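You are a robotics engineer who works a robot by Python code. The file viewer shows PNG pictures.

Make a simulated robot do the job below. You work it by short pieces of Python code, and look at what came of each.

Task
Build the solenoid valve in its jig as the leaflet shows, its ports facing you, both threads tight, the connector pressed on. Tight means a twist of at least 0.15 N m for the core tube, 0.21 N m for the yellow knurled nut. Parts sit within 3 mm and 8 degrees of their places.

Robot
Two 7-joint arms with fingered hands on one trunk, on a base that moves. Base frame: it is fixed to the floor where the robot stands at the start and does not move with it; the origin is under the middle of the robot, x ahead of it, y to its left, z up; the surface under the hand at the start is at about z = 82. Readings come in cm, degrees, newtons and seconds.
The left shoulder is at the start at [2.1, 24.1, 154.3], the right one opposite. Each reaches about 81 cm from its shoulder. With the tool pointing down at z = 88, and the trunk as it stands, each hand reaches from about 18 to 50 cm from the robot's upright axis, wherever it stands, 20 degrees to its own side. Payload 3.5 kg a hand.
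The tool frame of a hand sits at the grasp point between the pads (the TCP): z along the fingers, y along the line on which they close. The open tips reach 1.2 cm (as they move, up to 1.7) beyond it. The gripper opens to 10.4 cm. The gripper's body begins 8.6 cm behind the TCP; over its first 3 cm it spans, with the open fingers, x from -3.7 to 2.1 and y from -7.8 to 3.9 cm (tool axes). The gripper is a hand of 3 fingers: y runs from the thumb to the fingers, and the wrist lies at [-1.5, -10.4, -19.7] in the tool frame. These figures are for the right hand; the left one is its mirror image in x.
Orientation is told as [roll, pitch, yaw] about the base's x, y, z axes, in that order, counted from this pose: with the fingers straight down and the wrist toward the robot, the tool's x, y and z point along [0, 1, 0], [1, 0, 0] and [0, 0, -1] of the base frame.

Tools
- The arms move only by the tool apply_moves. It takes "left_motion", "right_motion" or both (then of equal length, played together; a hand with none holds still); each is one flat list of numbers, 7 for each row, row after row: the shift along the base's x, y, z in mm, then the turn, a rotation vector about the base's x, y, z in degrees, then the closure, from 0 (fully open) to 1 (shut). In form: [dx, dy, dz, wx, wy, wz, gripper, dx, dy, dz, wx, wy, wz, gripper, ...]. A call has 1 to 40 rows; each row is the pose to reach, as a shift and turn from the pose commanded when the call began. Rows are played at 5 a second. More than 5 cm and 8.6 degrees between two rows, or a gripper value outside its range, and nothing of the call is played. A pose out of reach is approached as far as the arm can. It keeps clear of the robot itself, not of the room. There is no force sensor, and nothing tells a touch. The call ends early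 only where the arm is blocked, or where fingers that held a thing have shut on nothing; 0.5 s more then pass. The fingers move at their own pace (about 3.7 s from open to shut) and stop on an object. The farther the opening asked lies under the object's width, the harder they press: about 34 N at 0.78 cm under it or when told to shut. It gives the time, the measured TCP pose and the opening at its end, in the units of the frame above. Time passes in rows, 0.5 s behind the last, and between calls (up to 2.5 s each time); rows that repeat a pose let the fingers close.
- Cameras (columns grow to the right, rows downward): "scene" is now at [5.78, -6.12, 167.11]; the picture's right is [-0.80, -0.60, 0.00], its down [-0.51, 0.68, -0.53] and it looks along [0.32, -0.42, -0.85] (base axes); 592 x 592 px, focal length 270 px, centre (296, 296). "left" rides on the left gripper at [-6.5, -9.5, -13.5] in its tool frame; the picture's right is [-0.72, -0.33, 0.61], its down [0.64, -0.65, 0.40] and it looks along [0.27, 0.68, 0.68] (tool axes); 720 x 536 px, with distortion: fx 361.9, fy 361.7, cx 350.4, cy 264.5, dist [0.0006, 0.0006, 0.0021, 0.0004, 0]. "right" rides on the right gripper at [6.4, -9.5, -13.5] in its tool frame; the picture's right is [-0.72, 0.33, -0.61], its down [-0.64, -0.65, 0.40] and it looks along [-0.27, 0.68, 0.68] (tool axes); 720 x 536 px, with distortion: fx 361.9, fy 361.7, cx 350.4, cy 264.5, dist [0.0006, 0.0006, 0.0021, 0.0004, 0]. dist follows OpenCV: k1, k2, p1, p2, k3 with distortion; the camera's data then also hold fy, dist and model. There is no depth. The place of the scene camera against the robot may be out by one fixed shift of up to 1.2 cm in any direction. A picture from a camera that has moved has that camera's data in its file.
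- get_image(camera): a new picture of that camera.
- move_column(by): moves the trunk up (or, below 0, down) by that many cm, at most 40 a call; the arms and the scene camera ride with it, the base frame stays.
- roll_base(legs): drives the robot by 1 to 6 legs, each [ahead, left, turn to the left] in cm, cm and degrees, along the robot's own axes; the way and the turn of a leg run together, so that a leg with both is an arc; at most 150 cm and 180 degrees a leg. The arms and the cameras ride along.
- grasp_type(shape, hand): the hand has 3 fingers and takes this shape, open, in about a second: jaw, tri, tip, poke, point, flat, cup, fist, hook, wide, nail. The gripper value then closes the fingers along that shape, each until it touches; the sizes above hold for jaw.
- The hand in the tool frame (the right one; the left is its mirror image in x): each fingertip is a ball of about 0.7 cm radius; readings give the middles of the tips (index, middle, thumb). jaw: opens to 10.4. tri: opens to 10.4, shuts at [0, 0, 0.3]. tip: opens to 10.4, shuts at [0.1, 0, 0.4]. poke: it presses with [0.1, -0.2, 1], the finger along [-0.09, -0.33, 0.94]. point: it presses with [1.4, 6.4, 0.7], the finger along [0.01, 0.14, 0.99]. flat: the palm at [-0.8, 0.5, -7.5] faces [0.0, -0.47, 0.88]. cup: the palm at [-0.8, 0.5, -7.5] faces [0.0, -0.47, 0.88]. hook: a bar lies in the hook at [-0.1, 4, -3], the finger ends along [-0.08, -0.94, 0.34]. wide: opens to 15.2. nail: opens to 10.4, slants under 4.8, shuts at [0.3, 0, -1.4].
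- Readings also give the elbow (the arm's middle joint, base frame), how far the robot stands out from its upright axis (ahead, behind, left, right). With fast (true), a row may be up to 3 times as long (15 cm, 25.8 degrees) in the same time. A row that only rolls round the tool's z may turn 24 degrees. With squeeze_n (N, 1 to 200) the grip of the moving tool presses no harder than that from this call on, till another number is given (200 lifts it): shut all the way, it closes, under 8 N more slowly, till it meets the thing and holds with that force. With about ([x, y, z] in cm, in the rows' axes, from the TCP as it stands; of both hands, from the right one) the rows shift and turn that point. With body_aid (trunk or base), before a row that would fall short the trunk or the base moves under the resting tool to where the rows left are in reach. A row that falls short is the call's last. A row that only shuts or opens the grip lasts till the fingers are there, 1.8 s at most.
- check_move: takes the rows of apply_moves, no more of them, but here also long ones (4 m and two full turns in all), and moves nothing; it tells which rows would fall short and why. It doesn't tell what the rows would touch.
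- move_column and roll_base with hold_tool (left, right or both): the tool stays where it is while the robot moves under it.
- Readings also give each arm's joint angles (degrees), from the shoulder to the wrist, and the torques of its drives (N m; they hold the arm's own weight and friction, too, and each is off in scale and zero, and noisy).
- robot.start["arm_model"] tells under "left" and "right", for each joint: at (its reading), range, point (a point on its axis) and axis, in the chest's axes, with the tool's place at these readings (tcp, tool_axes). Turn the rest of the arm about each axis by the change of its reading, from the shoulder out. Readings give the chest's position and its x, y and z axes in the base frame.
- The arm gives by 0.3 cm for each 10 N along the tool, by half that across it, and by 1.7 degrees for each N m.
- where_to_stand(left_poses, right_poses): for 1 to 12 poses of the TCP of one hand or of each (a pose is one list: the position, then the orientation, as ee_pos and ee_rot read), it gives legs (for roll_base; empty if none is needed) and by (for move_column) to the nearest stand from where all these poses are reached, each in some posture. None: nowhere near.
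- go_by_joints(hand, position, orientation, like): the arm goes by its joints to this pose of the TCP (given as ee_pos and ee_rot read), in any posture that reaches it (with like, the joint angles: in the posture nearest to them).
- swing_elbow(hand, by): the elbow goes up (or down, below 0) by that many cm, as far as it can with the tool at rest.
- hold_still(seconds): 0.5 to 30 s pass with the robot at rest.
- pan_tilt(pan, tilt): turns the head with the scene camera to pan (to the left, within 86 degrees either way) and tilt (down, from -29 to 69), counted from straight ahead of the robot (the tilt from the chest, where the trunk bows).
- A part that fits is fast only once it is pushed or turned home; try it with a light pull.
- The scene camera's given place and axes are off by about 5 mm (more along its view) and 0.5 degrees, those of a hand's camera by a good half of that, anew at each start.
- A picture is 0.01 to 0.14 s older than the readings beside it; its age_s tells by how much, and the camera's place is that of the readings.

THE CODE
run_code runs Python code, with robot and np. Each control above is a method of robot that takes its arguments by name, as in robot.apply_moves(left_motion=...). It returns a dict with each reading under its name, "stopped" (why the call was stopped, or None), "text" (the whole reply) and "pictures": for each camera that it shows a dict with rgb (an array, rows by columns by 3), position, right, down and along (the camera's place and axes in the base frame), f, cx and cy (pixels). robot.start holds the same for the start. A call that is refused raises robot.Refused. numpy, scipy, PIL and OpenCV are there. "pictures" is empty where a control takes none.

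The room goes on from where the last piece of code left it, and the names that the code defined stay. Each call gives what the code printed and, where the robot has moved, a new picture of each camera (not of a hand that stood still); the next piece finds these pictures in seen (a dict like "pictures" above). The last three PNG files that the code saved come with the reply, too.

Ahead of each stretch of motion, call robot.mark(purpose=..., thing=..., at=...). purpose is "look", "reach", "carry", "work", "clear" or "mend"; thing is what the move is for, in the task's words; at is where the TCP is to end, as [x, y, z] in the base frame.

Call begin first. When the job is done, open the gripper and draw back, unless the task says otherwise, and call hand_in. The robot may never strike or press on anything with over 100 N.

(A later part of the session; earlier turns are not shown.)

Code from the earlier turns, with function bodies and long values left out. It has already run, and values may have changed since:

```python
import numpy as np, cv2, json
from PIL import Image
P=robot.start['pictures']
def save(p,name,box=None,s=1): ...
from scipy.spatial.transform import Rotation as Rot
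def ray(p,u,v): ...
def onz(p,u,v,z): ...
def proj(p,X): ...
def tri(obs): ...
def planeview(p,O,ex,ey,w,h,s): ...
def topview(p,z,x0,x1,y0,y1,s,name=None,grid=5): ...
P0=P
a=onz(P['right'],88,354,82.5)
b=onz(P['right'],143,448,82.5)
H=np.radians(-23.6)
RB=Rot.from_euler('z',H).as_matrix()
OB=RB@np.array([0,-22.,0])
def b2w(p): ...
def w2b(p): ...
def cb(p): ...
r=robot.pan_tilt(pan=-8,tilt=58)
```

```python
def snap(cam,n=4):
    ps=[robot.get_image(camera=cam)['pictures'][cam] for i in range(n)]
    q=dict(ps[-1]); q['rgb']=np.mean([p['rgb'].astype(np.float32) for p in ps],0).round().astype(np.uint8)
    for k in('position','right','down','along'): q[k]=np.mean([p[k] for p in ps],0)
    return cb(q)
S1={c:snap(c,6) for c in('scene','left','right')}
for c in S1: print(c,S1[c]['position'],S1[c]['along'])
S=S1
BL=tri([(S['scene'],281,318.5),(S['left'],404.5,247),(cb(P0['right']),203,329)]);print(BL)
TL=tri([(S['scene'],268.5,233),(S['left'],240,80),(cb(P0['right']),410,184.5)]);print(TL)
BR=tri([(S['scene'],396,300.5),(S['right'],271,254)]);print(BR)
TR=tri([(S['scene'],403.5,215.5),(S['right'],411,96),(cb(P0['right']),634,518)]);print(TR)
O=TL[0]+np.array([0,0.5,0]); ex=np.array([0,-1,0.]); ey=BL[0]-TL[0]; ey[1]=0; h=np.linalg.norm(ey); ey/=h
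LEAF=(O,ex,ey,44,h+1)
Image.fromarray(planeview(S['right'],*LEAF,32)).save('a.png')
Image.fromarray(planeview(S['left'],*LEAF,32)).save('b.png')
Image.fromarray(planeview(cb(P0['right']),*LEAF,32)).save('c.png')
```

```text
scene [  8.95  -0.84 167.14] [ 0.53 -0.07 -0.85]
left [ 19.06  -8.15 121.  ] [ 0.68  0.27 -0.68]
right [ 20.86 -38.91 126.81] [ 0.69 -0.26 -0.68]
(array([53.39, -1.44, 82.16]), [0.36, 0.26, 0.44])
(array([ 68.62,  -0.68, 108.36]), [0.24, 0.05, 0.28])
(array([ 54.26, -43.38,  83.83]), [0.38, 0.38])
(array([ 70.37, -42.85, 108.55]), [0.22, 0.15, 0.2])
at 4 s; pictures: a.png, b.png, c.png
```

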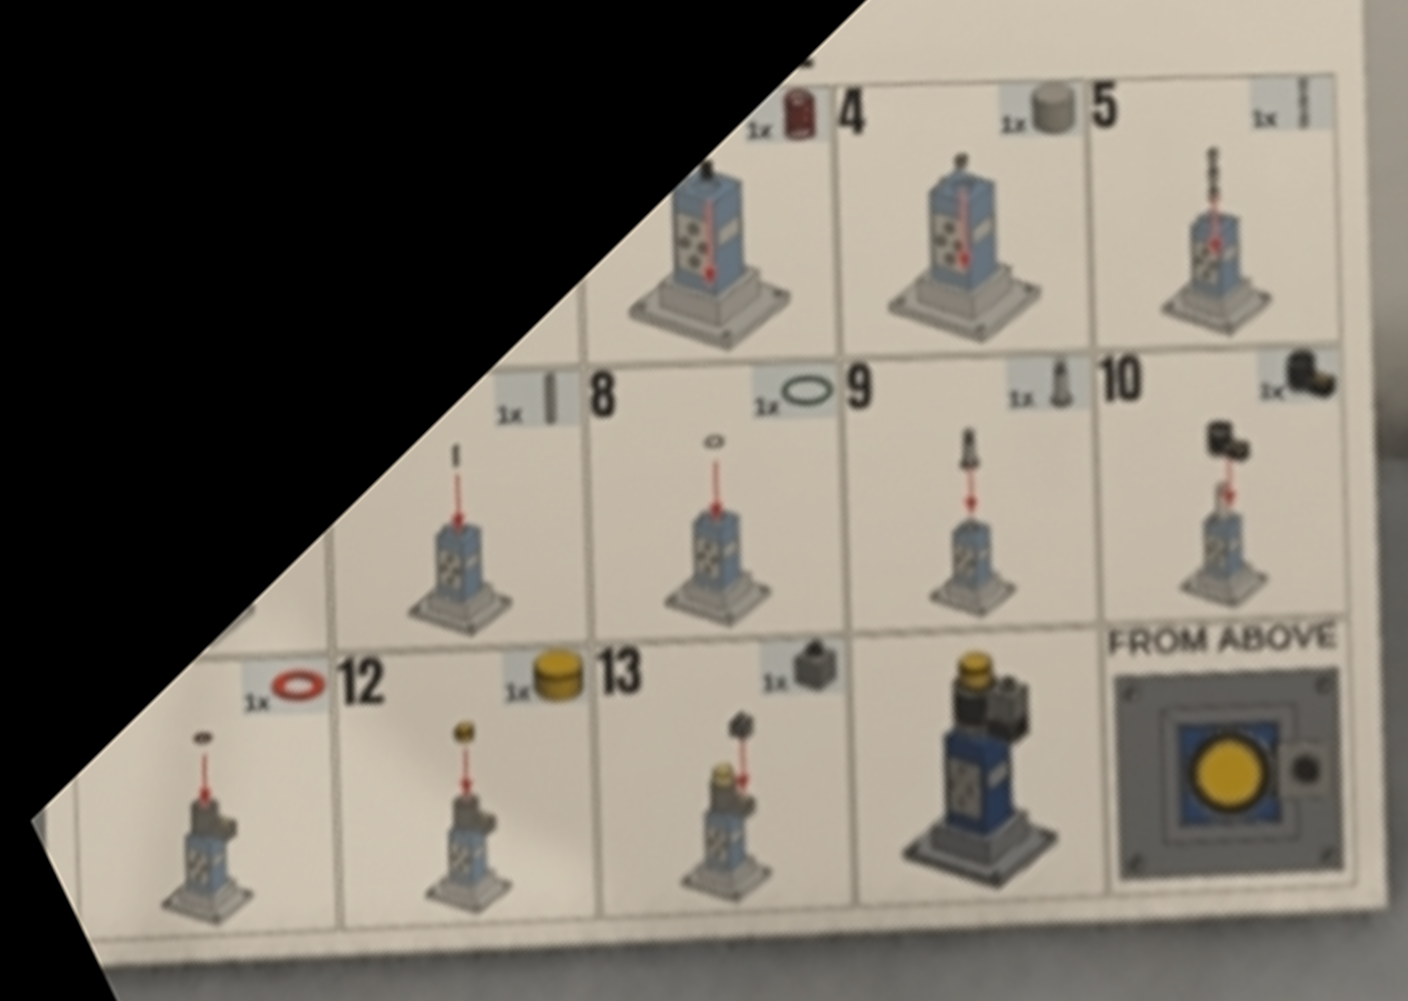

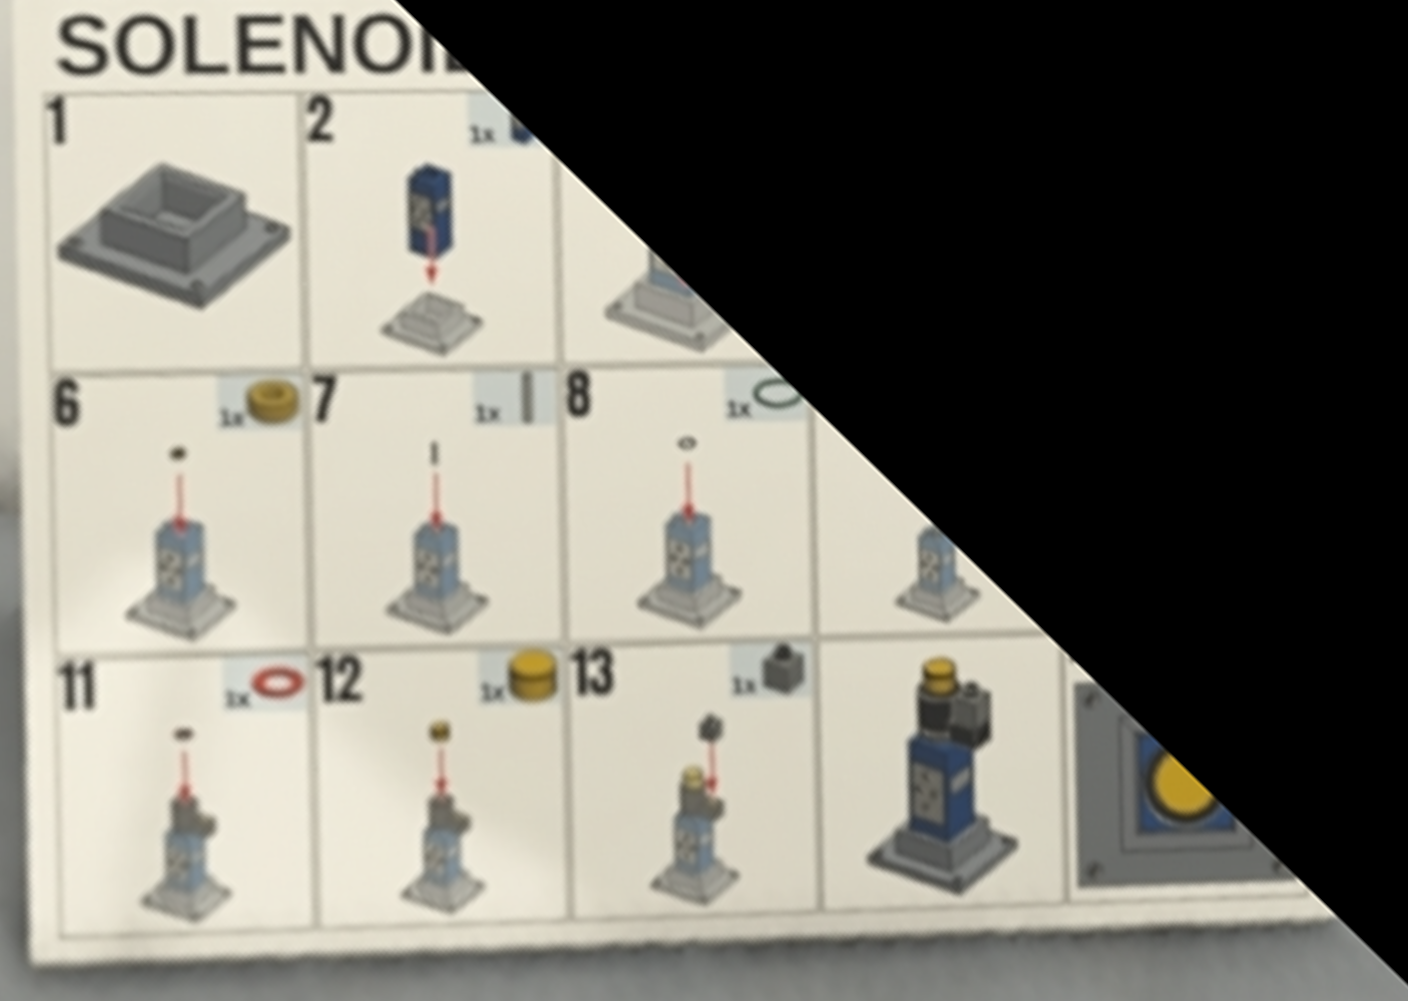

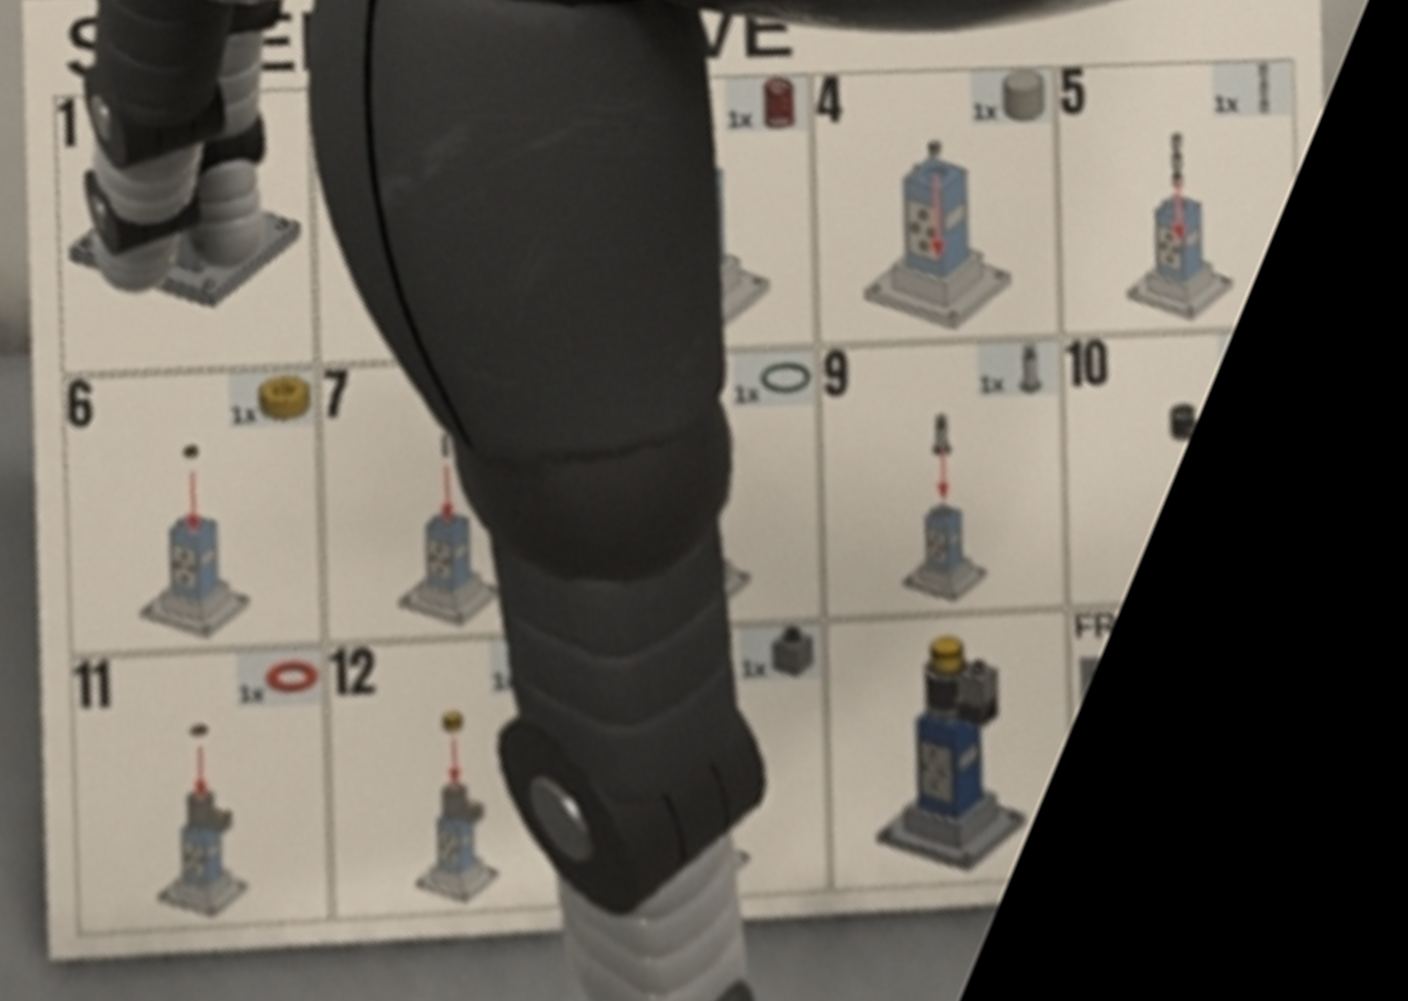

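```python
save(S['right'],'a.png',(0,130,260,430),5)
save(S['left'],'b.png',(520,50,720,320),5)
save(S['scene'],'c.png',(320,315,440,390),10)
```

```text
at 4 s; pictures: a.png, b.png, c.png
```

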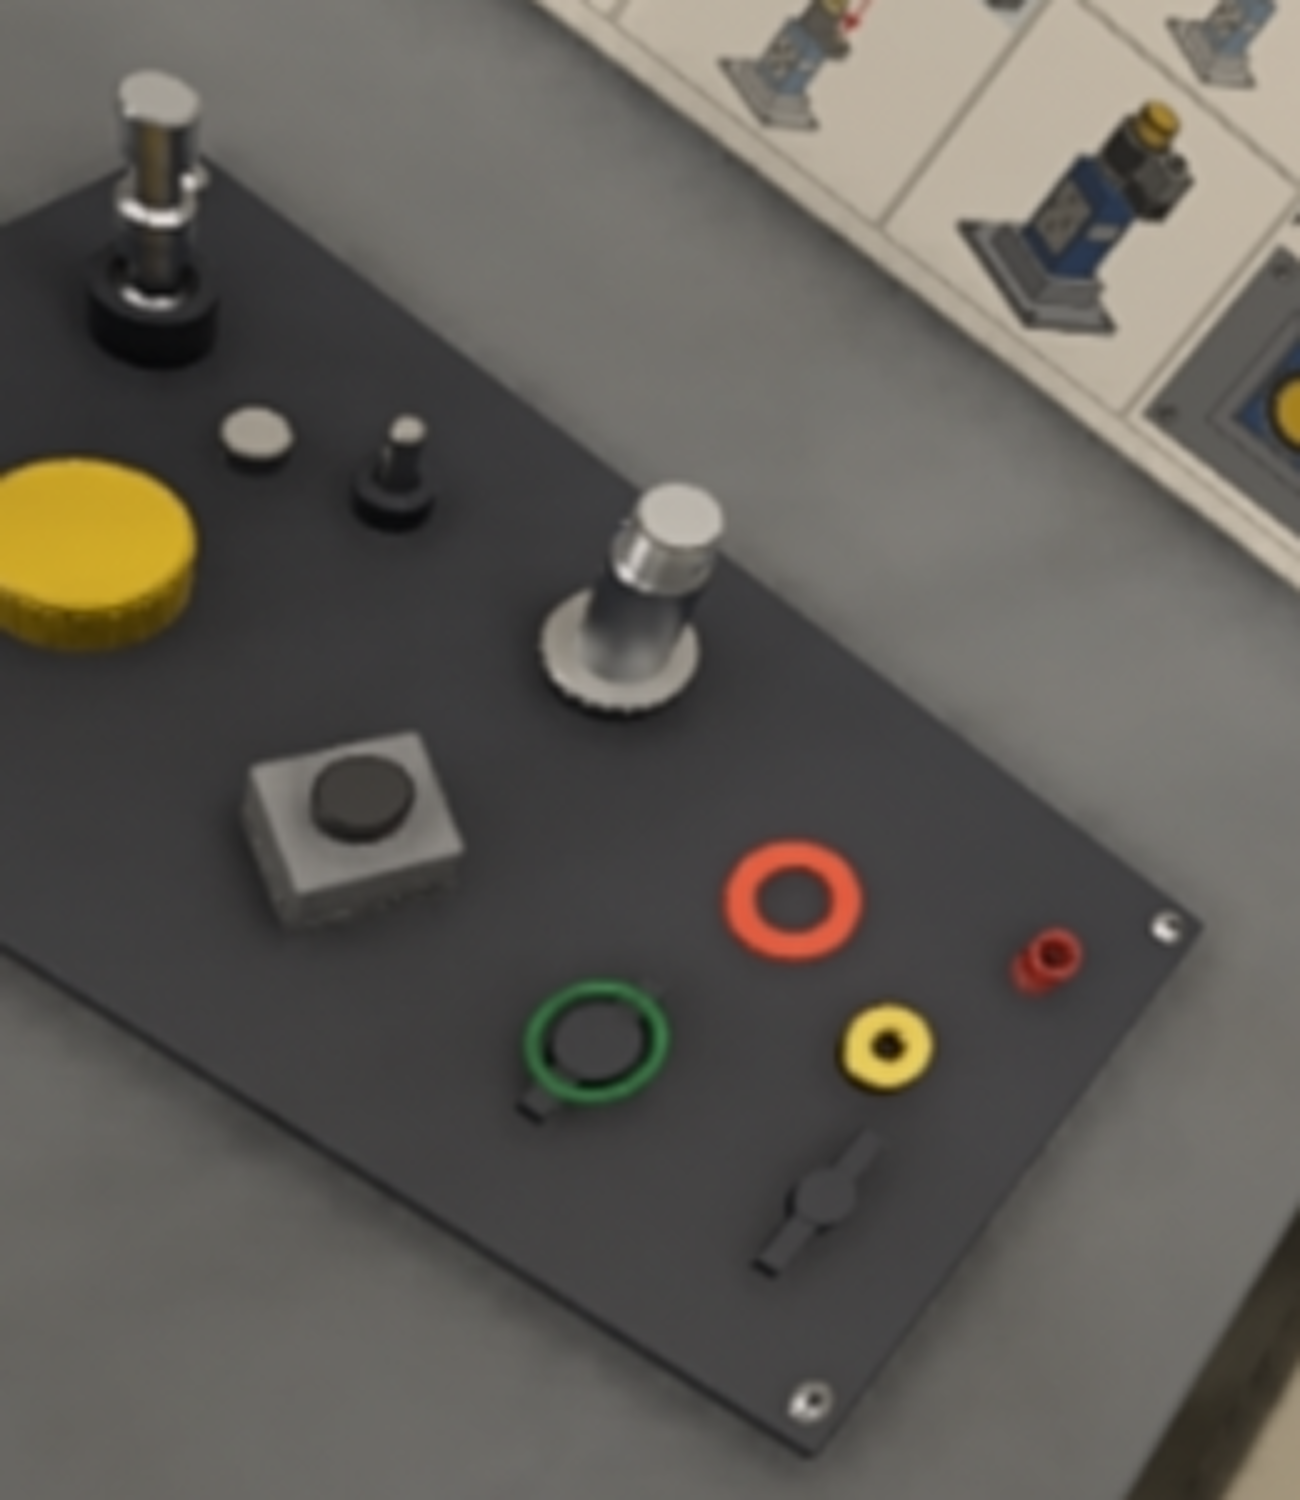

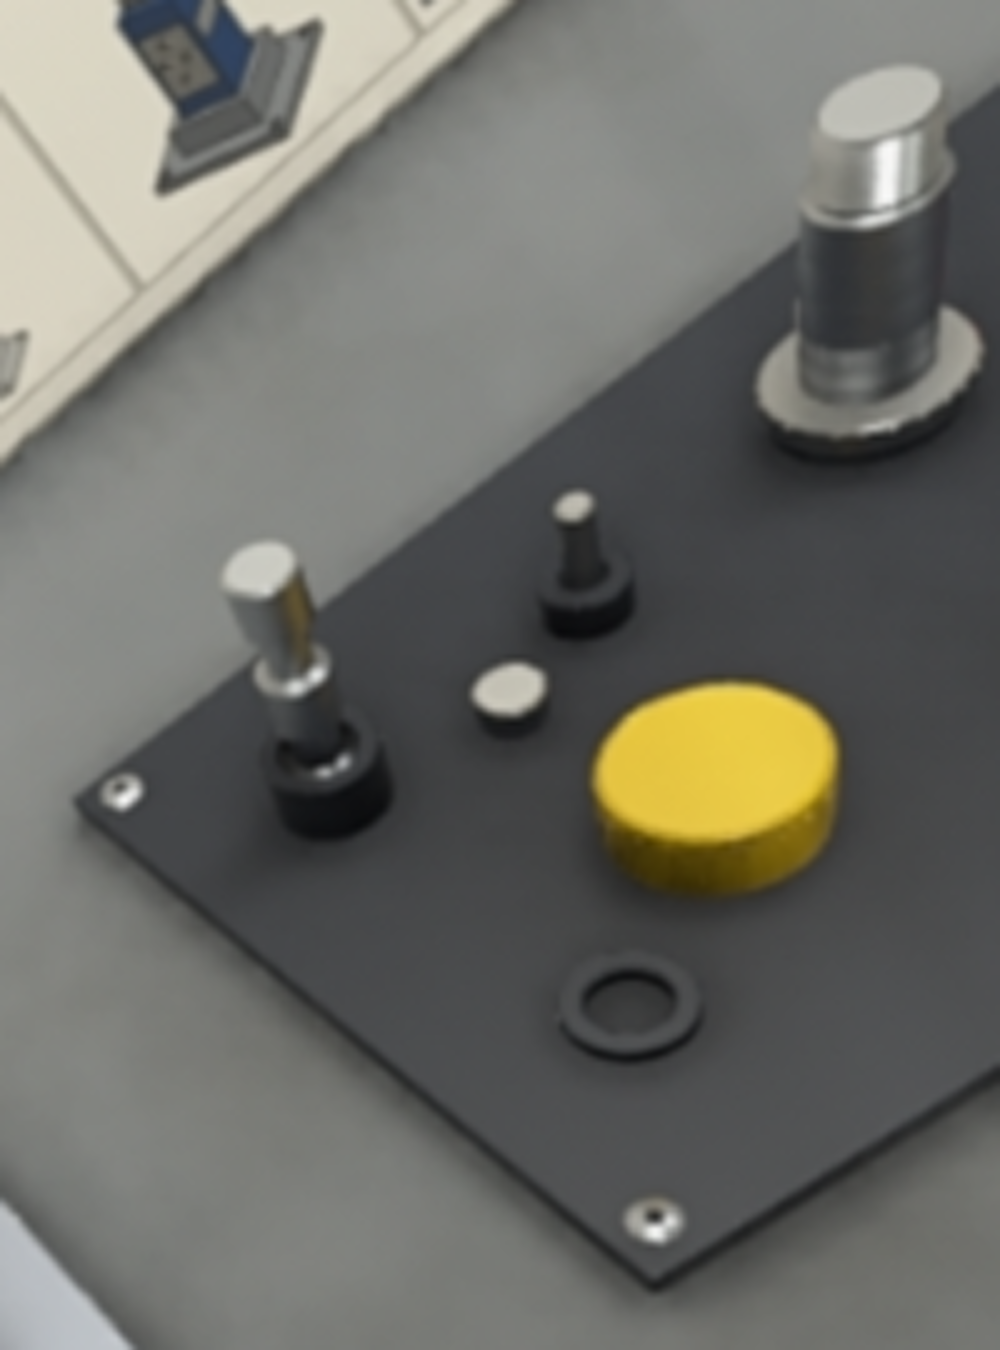

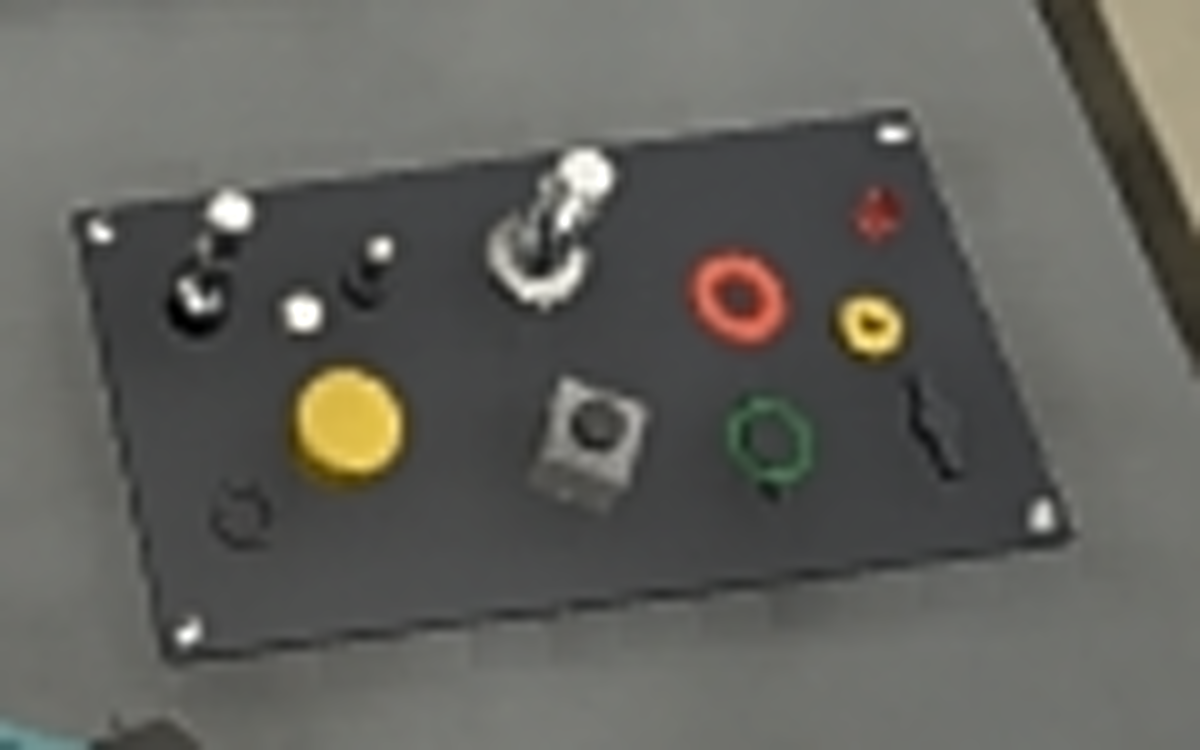

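```python
R0=np.array([[0,1,0],[1,0,0],[0,0,-1.]]).T
def rpy2R(rpy): return Rot.from_euler('xyz',rpy,degrees=True).as_matrix()@R0
def R2rpy(R): return Rot.from_matrix(R@R0.T).as_euler('xyz',degrees=True)
def pose(r,h): return w2b(r[h+'_ee_pos']), RB.T@rpy2R(r[h+'_ee_rot'])
last=r
for h in('left','right'):
    for rr,pp in((robot.start,cb(P0[h])),(r,S1[h])):
        t,R=pose(rr,h); print(h,t,R2rpy(R),(pp['position']-t)@R,(pp['right']@R).round(4).tolist(),(pp['along']@R).round(4).tolist())
g=robot.get_image(camera='left'); print(g['text']); print(g.keys())
def z2(box,s,x,y): return (box[0]+(x+.5)/s-.5, box[1]+(y+.5)/s-.5)
bR=(0,130);bL=(520,50);bS=(320,315)
def T(name,R=None,L=None,Sc=None):
    o=[]
    if R:o.append((S['right'],*z2(bR,5,*R)))
    if L:o.append((S['left'],*z2(bL,5,*L)))
    if Sc:o.append((S['scene'],*z2(bS,10,*Sc)))
    print(name,tri(o))
T('spool top',(158,97),(261,569))
T('plug top',(257,433),(510,688))
T('pin top',(407,429),(574,507))
T('nut top',(82,534),(716,762))
T('core top',(680,517),(880,103))
T('screw',(190,178),(121,791))
T('core top',(680,517),None,(586,173))
T('nut top',(82,534),None,(351,421))
T('conn knob',(364,793),None,(597,422))
T('washer',(794,900),None,(739,298))
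T('oring',(597,1041),None,(770,440))
T('bush',(888,1046),None,(871,324))
T('spring top',(1056,954),None,(881,207))
T('screw',(1166,927),None,(893,133))
T('screw',(810,1402),None,(1042,517))
```

```text
left [ 26.79  31.29 107.47] [ 0.1  0.  23.6] [ -6.38  -9.4  -13.46] [-0.7213, -0.3255, 0.6114] [0.2668, 0.684, 0.679]
left [ 28.42  -1.81 107.47] [0.  0.  0.5] [ -6.26  -9.42 -13.53] [-0.7194, -0.3268, 0.613] [0.2677, 0.6838, 0.6788]
right [ 45.66  -7.92 113.42] [ 0.   0.  23.7] [  6.46  -9.56 -13.47] [-0.7192, 0.3258, -0.6137] [-0.2693, 0.6834, 0.6785]
right [ 30.38 -45.37 113.5 ] [0.  0.  0.5] [  6.54  -9.47 -13.31] [-0.7194, 0.3264, -0.6131] [-0.2688, 0.6831, 0.679]
taken
dict_keys(['stopped', 'text', 'taken', 'pictures'])
spool top (array([ 41.01, -19.51,  90.18]), [0.0, 0.0])
plug top (array([ 40.12, -22.75,  83.  ]), [0.01, 0.01])
pin top (array([ 41.02, -25.14,  85.44]), [0.0, 0.0])
nut top (array([ 35.94, -23.06,  84.13]), [0.02, 0.02])
core top (array([ 40.92, -30.83,  89.72]), [0.01, 0.01])
screw (array([ 44.5 , -16.96,  81.87]), [0.03, 0.03])
core top (array([ 40.56, -30.86,  89.95]), [0.21, 0.21])
nut top (array([ 35.61, -23.14,  84.31]), [0.27, 0.27])
conn knob (array([ 34.11, -30.33,  85.77]), [0.29, 0.29])
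washer (array([ 38.48, -37.34,  82.8 ]), [0.26, 0.26])
oring (array([ 33.49, -36.47,  83.42]), [0.25, 0.25])
bush (array([ 36.8 , -41.04,  83.43]), [0.24, 0.24])
spring top (array([ 40.61, -42.62,  83.91]), [0.29, 0.29])
screw (array([ 43.5 , -44.48,  82.9 ]), [0.23, 0.23])
screw (array([ 30.23, -44.6 ,  82.44]), [0.29, 0.29])
at 4 s; pictures: none, as the robot has not moved
```

```python
AM=robot.start['arm_model']
def fk(h,q):
    m=AM[h]; R=np.eye(3); t=np.zeros(3); pts=[]
    for i in range(7):
        p=np.array(m['point'][i]); a=np.array(m['axis'][i]); a=a/np.linalg.norm(a)
        pts.append(R@p+t)
        Ri=Rot.from_rotvec(a*np.radians(q[i]-m['at'][i])).as_matrix()
        t=R@(p-Ri@p)+t; R=R@Ri
    return R@np.array(m['tcp'])+t, R@np.array(m['tool_axes']).T, np.array(pts)
def Rz(a): return Rot.from_euler('z',a,degrees=True).as_matrix()
def Rt(yaw,pitch=0,roll=0): return rpy2R([roll,pitch,yaw])
def wpose(p,R): return [float(x) for x in b2w(p)]+[float(x) for x in R2rpy(RB@R)]
for nm,ps in (('body',[([61,22,92],-71),([38,-4,94],0)]),('coil0',[([73.5,10,86],0)]),('coil-66',[([73.5,10,86],-66)]),('coil-66,48',[([73.5,10,86],-66),([38,-4,100],48)]),('coil-90',[([73.5,10,86],-90),([38,-4,100],24)]),('coil-114',[([73.5,10,86],-114),([38,-4,100],0)])):
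    print(nm,robot.where_to_stand(left_poses=[wpose(p,Rt(y)) for p,y in ps])['text'].replace('\n',' '))
for nm,ps in (('tray',[([40.6,-42.6,83],0),([33.5,-36.5,84],90),([40,-22.7,83],0),([38,-4,97],0),([38,-4,97],90)]),('screw',[([38,-4,100],y) for y in(-45,0,45,90,135)]),('screw',[([38,-4,100],y) for y in(-20,0,45,90,120)]),('coilR',[([73.5,10,86],0),([38,-4,100],114)])):
    print(nm,robot.where_to_stand(right_poses=[wpose(p,Rt(y)) for p,y in ps])['text'].replace('\n',' '))
t,R=pose(last,'left')
d=RB@(np.array([61,22,92])-t)*10
print(robot.check_move(left_motion=[*map(float,d),0,0,-71,0])['text'])
d=RB@(np.array([73.5,10,86])-t)*10
print(robot.check_move(left_motion=[*map(float,d),0,0,-66,0])['text'])
```

```text
body legs: [[0.0, 0.0, -15.0]] by: -40.0
coil0 legs: [[7.5, 0.0, 0.0], [0.0, 0.0, -15.0]] by: -40.0
coil-66 legs: [[7.5, 0.0, 0.0], [0.0, 0.0, -30.0]] by: -40.0
coil-66,48 legs: [[7.5, 0.0, 0.0], [0.0, 0.0, -30.0]] by: -40.0
coil-90 legs: [[7.5, 0.0, 0.0], [0.0, 0.0, -30.0]] by: -40.0
coil-114 legs: [[7.5, 15.0, 0.0], [0.0, 0.0, -60.0]] by: -40.0
tray legs: [] by: -30.0
screw legs: [] by: -20.0
screw legs: [] by: -20.0
coilR legs: [[0.0, 7.5, 0.0], [0.0, 0.0, 30.0]] by: -40.0
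left hand would fall short: row 1 (row 1: the arm is stretched; short by 12.5 cm and 21.0 degrees; the last pose is in reach with the trunk moved by -35.0 cm; with body_aid the robot looks for a place from which the rows are in reach)
left fingertips at the last pose, as now bent (base frame): [[55.0, -30.1, 91.7], [56.7, -30.3, 91.6], [56.4, -18.4, 91.8]]
left hand would fall short: row 1 (row 1: the arm is stretched; short by 25.0 cm and 32.0 degrees; the last pose is in reach with the trunk moved by -50.0 cm; with body_aid the robot looks for a place from which the rows are in reach)
left fingertips at the last pose, as now bent (base frame): [[62.1, -46.1, 85.7], [63.8, -46.2, 85.6], [62.5, -34.4, 85.8]]
at 4 s; pictures: scene
```

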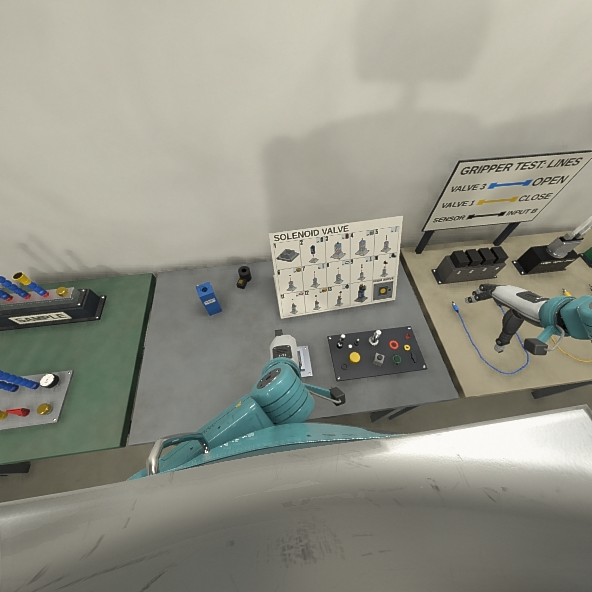

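```python
from scipy.optimize import least_squares
from scipy.ndimage import map_coordinates, gaussian_filter1d
def seg(a,b,n=12,m=0.1):
    a=np.array(a,float);b=np.array(b,float);s=np.linspace(m,1-m,n)[:,None]
    return a+(b-a)*s,np.tile((b-a)/np.linalg.norm(b-a),(n,1))
def circ(c,r,n=32,a0=0,a1=360,R=np.eye(3)):
    a=np.radians(np.linspace(a0,a1,n,endpoint=(a1-a0)<360))
    return np.array(c,float)+(r*np.stack([np.cos(a),np.sin(a),0*a],1))@R.T,np.stack([-np.sin(a),np.cos(a),0*a],1)@R.T
def cat(L): return np.concatenate([l[0] for l in L]),np.concatenate([l[1] for l in L])
def emeas(p,X,Tn,rng=3):
    uv=proj(p,X);t=proj(p,X+0.01*Tn)-uv;t/=np.linalg.norm(t,axis=1)[:,None];n=np.stack([-t[:,1],t[:,0]],1)
    s=np.arange(-rng-1,rng+1.01,0.25)
    if 'fl' not in p: p['fl']=p['rgb'].astype(np.float32)
    prof=0
    for k in(-0.7,0,0.7):
        q=(uv[:,None]+s[None,:,None]*n[:,None]+k*t[:,None]).astype(np.float32)
        prof=prof+cv2.remap(p['fl'],q[...,0],q[...,1],cv2.INTER_CUBIC,borderMode=cv2.BORDER_REPLICATE)/3
    g=np.linalg.norm(gaussian_filter1d(prof,1.5,axis=1,order=1),axis=2)*4
    pk=(g[:,1:-1]>=g[:,:-2])&(g[:,1:-1]>g[:,2:]); sc=np.zeros_like(g); sc[:,1:-1]=np.sqrt(g[:,1:-1])*pk
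    sc*=np.exp(-0.5*(s/rng)**2)*(np.abs(s)<=rng)
    i=np.clip(sc.argmax(1),1,len(s)-2);j=np.arange(len(i))
    a,b,c=g[j,i-1],g[j,i],g[j,i+1]; d=s[i]+0.25*np.clip(0.5*(a-c)/(a-2*b+c-1e-9),-1,1)
    Hh,W=p['rgb'].shape[:2]
    ok=(sc.max(1)>0)&(uv[:,0]>2)&(uv[:,0]<W-3)&(uv[:,1]>2)&(uv[:,1]<Hh-3)
    if 'mask' in p: ok&=p['mask'][np.clip(uv[:,1].round().astype(int),0,Hh-1),np.clip(uv[:,0].round().astype(int),0,W-1)]==0
    return uv+d[:,None]*n,n,np.clip((b-2)/8,0,1)*ok
def adj(p,d):
    q=dict(p);R=Rot.from_rotvec(np.radians(d[3:6])).as_matrix();q['position']=p['position']+d[:3]
    for k in('right','down','along'):q[k]=R@p[k]
    return q
def fit(model,x0,sig,pics,camsig=None,rngs=(5,3,2,1.5),verbose=True):
    x0=np.array(x0,float);sig=np.array(sig,float);nx=len(x0)
    if camsig is None: camsig=[(1e-4,1e-4)]*len(pics)
    z0=np.concatenate([x0,np.zeros(6*len(pics))]);sg=np.concatenate([sig]+[[a]*3+[b]*3 for a,b in camsig]);z=z0.copy()
    for p in pics:
        if 'fl' not in p: p['fl']=p['rgb'].astype(np.float32)
    for rng in rngs:
        xr=z[:nx].copy()
        ms=[emeas(adj(p,z[nx+6*i:nx+6*i+6]),*model(xr,p,xr),rng) for i,p in enumerate(pics)]
        wt=[m[2].copy() for m in ms]
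        def raw(z): return [((proj(adj(p,z[nx+6*i:nx+6*i+6]),model(z[:nx],p,xr)[0])-ms[i][0])*ms[i][1]).sum(1) for i,p in enumerate(pics)]
        for it in range(3):
            f=lambda u: np.concatenate([e*w/0.6 for e,w in zip(raw(z0+u*sg),wt)]+[u])
            so=least_squares(f,(z-z0)/sg,method='lm',max_nfev=300);z=z0+so.x*sg
            wt=[m[2]/np.sqrt(1+(e/(0.25*rng))**2)**(1+it*0.5) for e,m in zip(raw(z),ms)]
    cov=np.linalg.inv(so.jac.T@so.jac);sd=np.sqrt(np.diag(cov))*sg
    if verbose:
        if nx: print('x',z[:nx].round(3).tolist(),'sd',sd[:nx].round(3).tolist())
        for i,(e,m) in enumerate(zip(raw(z),ms)):
            k=(m[2]>0.3)&(abs(e)<0.7); print('  cam',i,z[nx+6*i:nx+6*i+6],'inl %d/%d rms %.2f'%(k.sum(),len(e),np.sqrt((e[k]**2).mean()) if k.any() else -1))
    return z[:nx],[adj(p,z[nx+6*i:nx+6*i+6]) for i,p in enumerate(pics)]
def crop(p,C,half,size=600,pts=None,pts2=None):
    u,v=proj(p,C) if len(C)==3 else C
    if len(C)==3: half=half*p['f']/((np.array(C)-p['position'])@p['along'])
    s=size/(2*half);M=np.array([[s,0,size/2-s*u],[0,s,size/2-s*v]])
    im=cv2.warpAffine(p['rgb'],M,(size,size),flags=cv2.INTER_CUBIC)
    for PP,col in((pts,(255,0,0)),(pts2,(0,255,0))):
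        if PP is not None:
            for a in proj(p,np.atleast_2d(PP)):
                if np.abs(a).max()<3000: cv2.circle(im,(int(round((s*(a[0]-u)+size/2)*8)),int(round((s*(a[1]-v)+size/2)*8))),10,col,-1,cv2.LINE_AA,3)
    crop.last=(u,v,s,size)
    return im
def show(ims,name='a.png'): Image.fromarray(np.concatenate(ims,1)).save(name)
def boxedges(c,R,sx,sy,z0,z1,p,cr=None,Rr=None,bottom=True,n=12):
    c=np.array(c,float); cr=c if cr is None else np.array(cr,float); Rr=R if Rr is None else Rr
    e=(p['position']-cr)@Rr
    cs=[(1,1),(-1,1),(-1,-1),(1,-1)]; vis=[e[1]>2.6,e[0]<-2.6,e[1]<-2.6,e[0]>2.6]
    V=lambda k,z:c+R@np.array([cs[k%4][0]*sx/2,cs[k%4][1]*sy/2,z]);L=[]
    for k in range(4):
        L.append(seg(V(k,z1),V(k+1,z1),n))
        if vis[k] and bottom: L.append(seg(V(k,z0),V(k+1,z0),n))
        if vis[k] or vis[k-1]: L.append(seg(V(k,z0),V(k,z1),2*n,0.04))
    return cat(L)
Q0={c:cb(P0[c]) for c in P0}
def mbody(x,p,xr): return boxedges([x[0],x[1],x[2]],Rz(x[3]),x[4],x[5],0,x[6],p,xr[:3],Rz(xr[3]))
c0=w2b([55.8,-24.6,82])
xb,cams=fit(mbody,[c0[0],c0[1],81.7,18.6,4.5,4.5,12.3],[1,1,1,5,.5,.5,1],[Q0['left'],Q0['right'],Q0['scene'],S1['scene']],[(.25,.3),(.25,.3),(.6,.5),(.6,.5)],rngs=(6,5,3,2,1.5))
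show([crop(p,[xb[0],xb[1],88],9,400,mbody(xb,p,xb)[0]) for p in cams])
def rect(c,yaw,sx,sy,n=14):
    V=[np.array(c)+Rz(yaw)@np.array([a*sx/2,b*sy/2,0]) for a,b in[(1,1),(-1,1),(-1,-1),(1,-1)]]
    return cat([seg(V[k],V[(k+1)%4],n) for k in range(4)])
print(tri([(S1['left'],495,263),(Q0['right'],88,354)]),tri([(S1['left'],556.5,330),(Q0['right'],143,448)]))
print(tri([(S1['left'],477,287),(Q0['right'],77,389.5)]),tri([(S1['left'],505,320),(Q0['right'],104.5,437)]),tri([(S1['left'],465,349),(Q0['right'],36.5,481)]),tri([(S1['left'],445,313.5),(Q0['right'],5.5,426.5)]))
save(S1['left'],'b.png',(410,250,570,400),6)
```

```text
x [61.054, 21.766, 81.633, 17.728, 4.573, 4.583, 12.608] sd [0.336, 0.233, 0.428, 0.265, 0.046, 0.038, 0.112]
  cam 0 [-0.01  0.03 -0.06 -0.41  0.04  0.18] inl 134/144 rms 0.21
  cam 1 [-0.05  0.02  0.05  0.09  0.16 -0.01] inl 135/144 rms 0.15
  cam 2 [ 0.15 -0.28  0.05 -0.1  -0.05 -0.08] inl 139/144 rms 0.17
  cam 3 [ 0.15  0.02  0.03 -0.15 -0.04 -0.4 ] inl 133/144 rms 0.23
(array([38.58, -4.55, 92.69]), [4.66, 4.66]) (array([ 51.41, -11.82,  29.69]), [1.93, 1.93])
(array([39.67, -3.69, 85.78]), [2.15, 2.15]) (array([41.77, -5.79, 70.24]), [0.83, 0.83]) (array([33.8 , -4.17, 90.15]), [2.46, 2.46]) (array([34.91, -2.55, 93.11]), [0.27, 0.27])
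at 4 s; pictures: a.png, b.png
```

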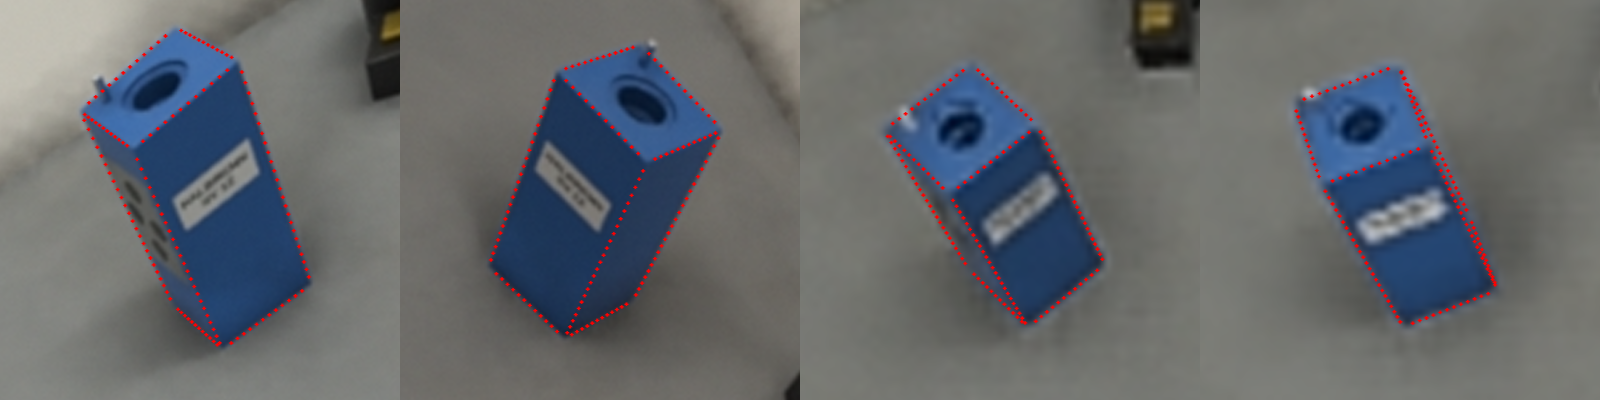

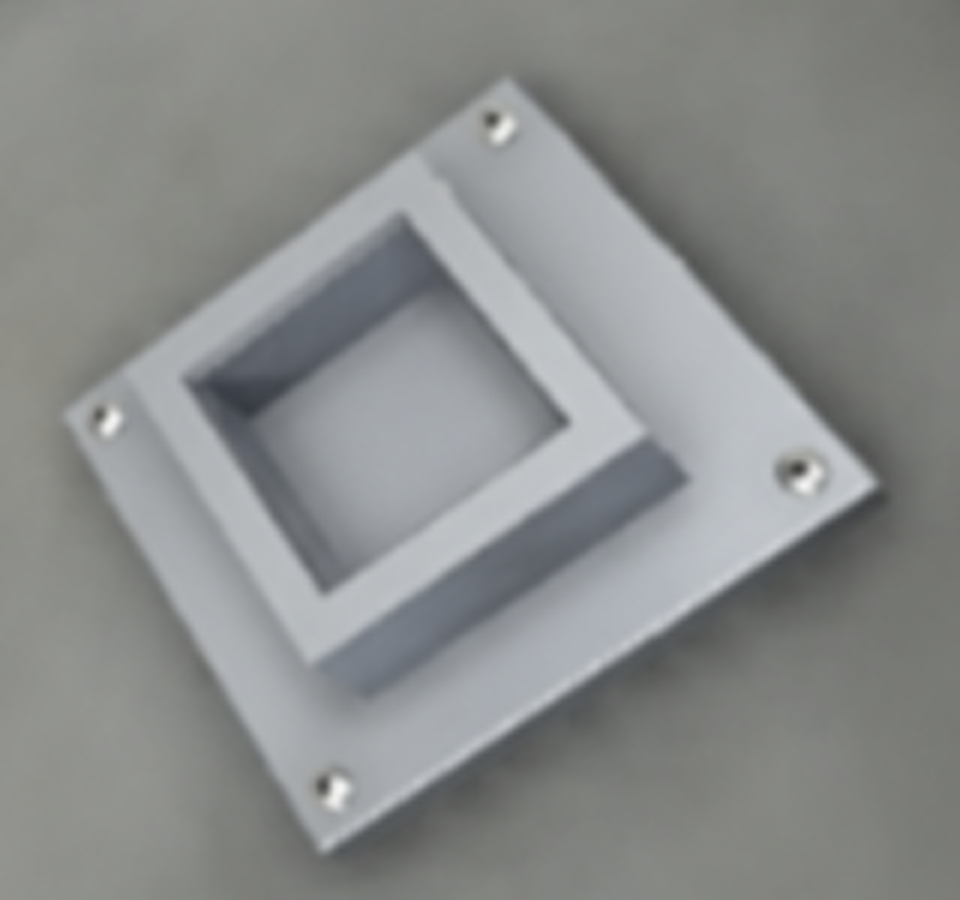

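```python
print(tri([(S1['left'],421,319),(Q0['right'],88,354)]),tri([(S1['left'],494.5,262.5),(Q0['right'],143,448)]))
print(tri([(S1['left'],440,313),(Q0['right'],77,389.5)]),tri([(S1['left'],476.5,284.5),(Q0['right'],104.5,437)]),tri([(S1['left'],505,320),(Q0['right'],36.5,481)]),tri([(S1['left'],464,349.3),(Q0['right'],5.5,426.5)]))
def mjig(x,p,xr):
    cx,cy,yaw,zp,px,py,zt,wi=x[:8]
    return cat([rect([cx,cy,zp],yaw,px,py,20),rect([cx,cy,zt],yaw,wi,wi,14)])
xj,cj=fit(mjig,[37.8,-4,0,82.3,9.5,11,84.7,5.0],[1,1,1,1,1,1,1,.5],[S1['left'],Q0['right']],[(.25,.3),(.25,.3)],rngs=(7,6,5,3,2,1.5))
show([crop(p,[xj[0],xj[1],83],8,700,mjig(xj,p,xj)[0]) for p in cj])
```

```text
(array([42.4 ,  1.77, 82.52]), [0.31, 0.31]) (array([42.38, -9.14, 82.6 ]), [0.26, 0.26])
(array([39.9 , -1.18, 85.23]), [0.31, 0.31]) (array([39.88, -6.16, 85.39]), [0.24, 0.24]) (array([34.94, -6.18, 85.28]), [0.26, 0.26]) (array([34.94, -1.17, 85.21]), [0.28, 0.28])
x [37.382, -3.701, -0.19, 82.314, 10.055, 11.075, 85.036, 5.044] sd [0.252, 0.208, 0.231, 0.579, 0.14, 0.154, 0.539, 0.07]
  cam 0 [ 0.07 -0.13 -0.19 -0.27  0.13 -0.04] inl 136/136 rms 0.11
  cam 1 [-0.04  0.11  0.17  0.12  0.11  0.01] inl 113/136 rms 0.08
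at 4 s; pictures: a.png
```

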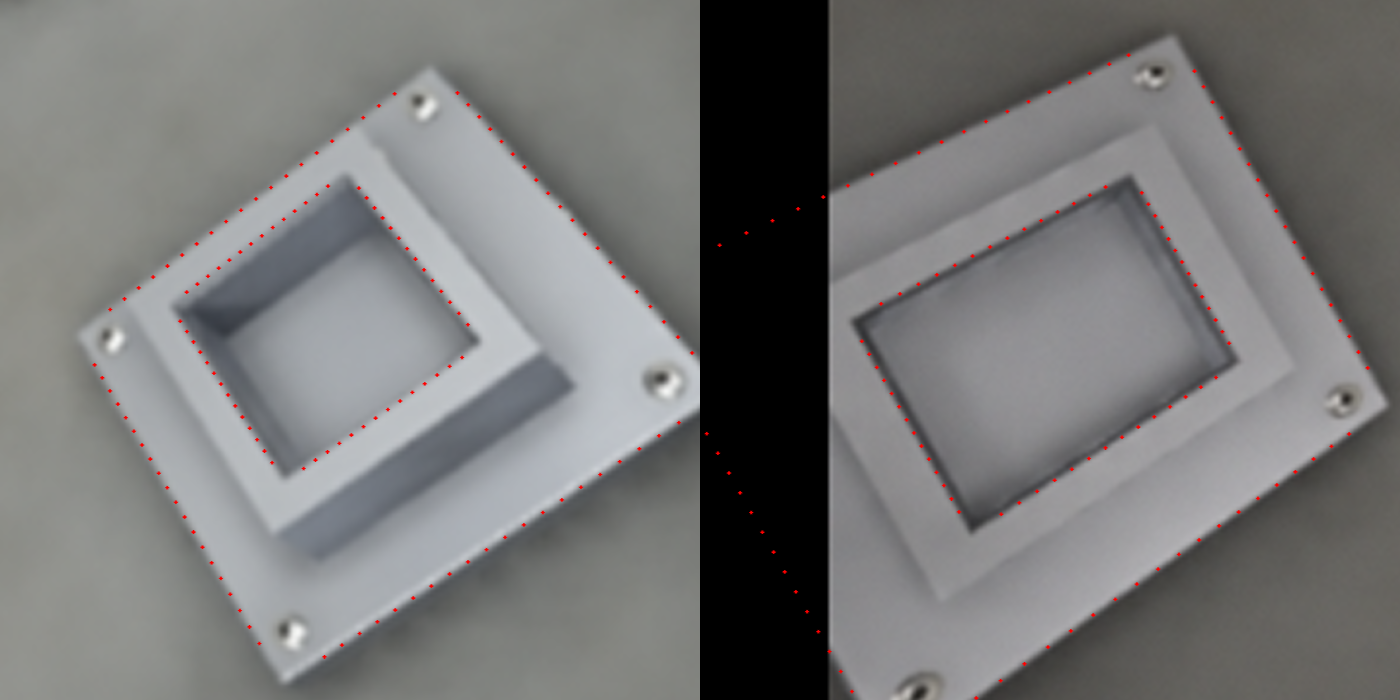

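```python
cmd={h:list(pose(last,h))+[0.0] for h in('left','right')}
LOG=[]
def G(w): return float(np.clip(1-w/10.4,0,1))
def dense(h,wps,v,w,blend):
    p0,Ra,g0=cmd[h]; pts=[np.concatenate([p0,[0,0,0],[g0]])]; Ts=[0]; pp,Rp,gp=p0,Ra,g0; rvp=np.zeros(3)
    for wp in wps:
        p=pp if wp[0] is None else np.array(wp[0],float); R=Rp if len(wp)<2 or wp[1] is None else wp[1]; g=gp if len(wp)<3 or wp[2] is None else wp[2]
        vv=wp[3] if len(wp)>3 else v
        dr=Rot.from_matrix(R@Rp.T).as_rotvec()
        Tt=max(np.linalg.norm(p-pp)/vv,np.degrees(np.linalg.norm(dr))/w,abs(g-gp)/0.08,1e-3); n=max(2,int(Tt*20))
        for k in range(1,n+1):
            s=k/n; rv=(Rot.from_rotvec(dr*s)*Rot.from_matrix(Rp@Ra.T)).as_rotvec(); a=np.linalg.norm(rv)
            if a>1e-6:
                alt=rv*(a-2*np.pi)/a
                if np.linalg.norm(alt-rvp)<np.linalg.norm(rv-rvp): rv=alt
            rvp=rv; pts.append(np.concatenate([pp+(p-pp)*s,np.degrees(rv),[gp+(g-gp)*s]])); Ts.append(Ts[-1]+Tt/n)
        pp,Rp,gp=p,R,g
    pts=np.array(pts);Ts=np.array(Ts);Tt=Ts[-1];u=np.linspace(0,Tt,801);D=np.stack([np.interp(u,Ts,pts[:,k]) for k in range(7)],1)
    m=min(int(blend/Tt*800),390)
    if m>0 and len(wps)>1:
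        E=np.concatenate([2*D[0]-D[m:0:-1],D,2*D[-1]-D[-2:-m-2:-1]]);ker=np.ones(2*m+1)/(2*m+1)
        D=np.stack([np.convolve(E[:,k],ker,'valid') for k in range(7)],1)
    return D,Tt,[pp,Rp,gp]
def mkrows(left=None,right=None,v=3.5,w=7.5,blend=0.8,ramp=2.0):
    ds={h:dense(h,wp,v,w,blend) for h,wp in(('left',left),('right',right)) if wp}
    Tt=max(d[1] for d in ds.values()); ra=min(ramp,Tt); N=int(np.ceil(Tt+ra-1e-6)); t=np.arange(1,N+1.); ra=min(ra,N/2); vm=1/(N-ra)
    s=np.where(t<ra,vm*t*t/(2*ra),np.where(t>N-ra,1-vm*(N-t)**2/(2*ra),vm*(t-ra/2))); kw={}
    for h,(D,_,end) in ds.items():
        Q=np.stack([np.interp(s,np.linspace(0,1,801),D[:,k]) for k in range(7)],1)
        rows=np.concatenate([(Q[:,:3]-cmd[h][0])@RB.T*10,Q[:,3:6]@RB.T,np.clip(Q[:,6:],0,1)],1); kw[h+'_motion']=[round(float(x),4) for x in rows.ravel()]
    return kw,{h:d[2] for h,d in ds.items()},N
def rep(r,hs=('left','right')):
    global last
    last=r; LOG.append((r,{h:[np.copy(x) for x in cmd[h]] for h in cmd}))
    print('t',r['time'],'stopped:',r['stopped'],'chest',w2b(r['chest position']),'bow %.1f'%np.degrees(np.arcsin(-r['chest axes'][0][2])))
    known=set(robot.start.keys())
    for ln in r['text'].split('\n'):
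        if ln.split(':')[0] not in known: print('  !!',ln)
    for h in hs:
        p,R=pose(r,h); print(h,'at',p,R2rpy(R).round(1),'err',p-cmd[h][0],np.degrees(Rot.from_matrix(R@cmd[h][1].T).as_rotvec()).round(1),'w',r[h+'_gripper_width'],'tips',r[h+'_fingertips'],'\n    q',r[h+'_joint angles'],'tq',r[h+'_joint torques'],'elbow',w2b(r[h+'_elbow']).round(0))
def chk(**k):
    kw,end,N=mkrows(**k); print(N,'rows:',robot.check_move(**kw)['text'])
def mv(opts=None,**k):
    kw,end,N=mkrows(**k); r=robot.apply_moves(**kw,**(opts or {}))
    for h in end: cmd[h]=end[h]
    rep(r,list(end)); return r
def grip(h,g,n=1,sq=None):
    r=robot.apply_moves(**{h+'_motion':[0,0,0,0,0,0,float(g)]*n},**({'squeeze_n':sq} if sq else {})); cmd[h][2]=g; rep(r,[h]); return r
def mark(pu,th,p): robot.mark(purpose=pu,thing=th,at=[round(float(x),1) for x in b2w(p)])
K=dict(left=[([44,21,107],Rt(-60),G(8))],right=[([38,-40,100],Rt(50))])
chk(**K)
```

```text
11 rows: right hand would fall short: row 4, 5, 6, 7, 8, 9, 10, 11 (row 4: joint 1 at its end (1 is at the shoulder); short by 1.5 cm and 4.0 degrees; another posture of the arm reaches the last pose; with body_aid the robot looks for a place from which the rows are in reach)
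left fingertips at the last pose, as now bent (base frame): [[40.0, -24.3, 106.7], [41.7, -24.2, 106.6], [39.3, -12.6, 106.8]]
right fingertips at the last pose, as now bent (base frame): [[15.0, -68.8, 99.7], [15.8, -70.3, 99.6], [4.7, -74.6, 99.8]]
at 4 s; pictures: scene
```

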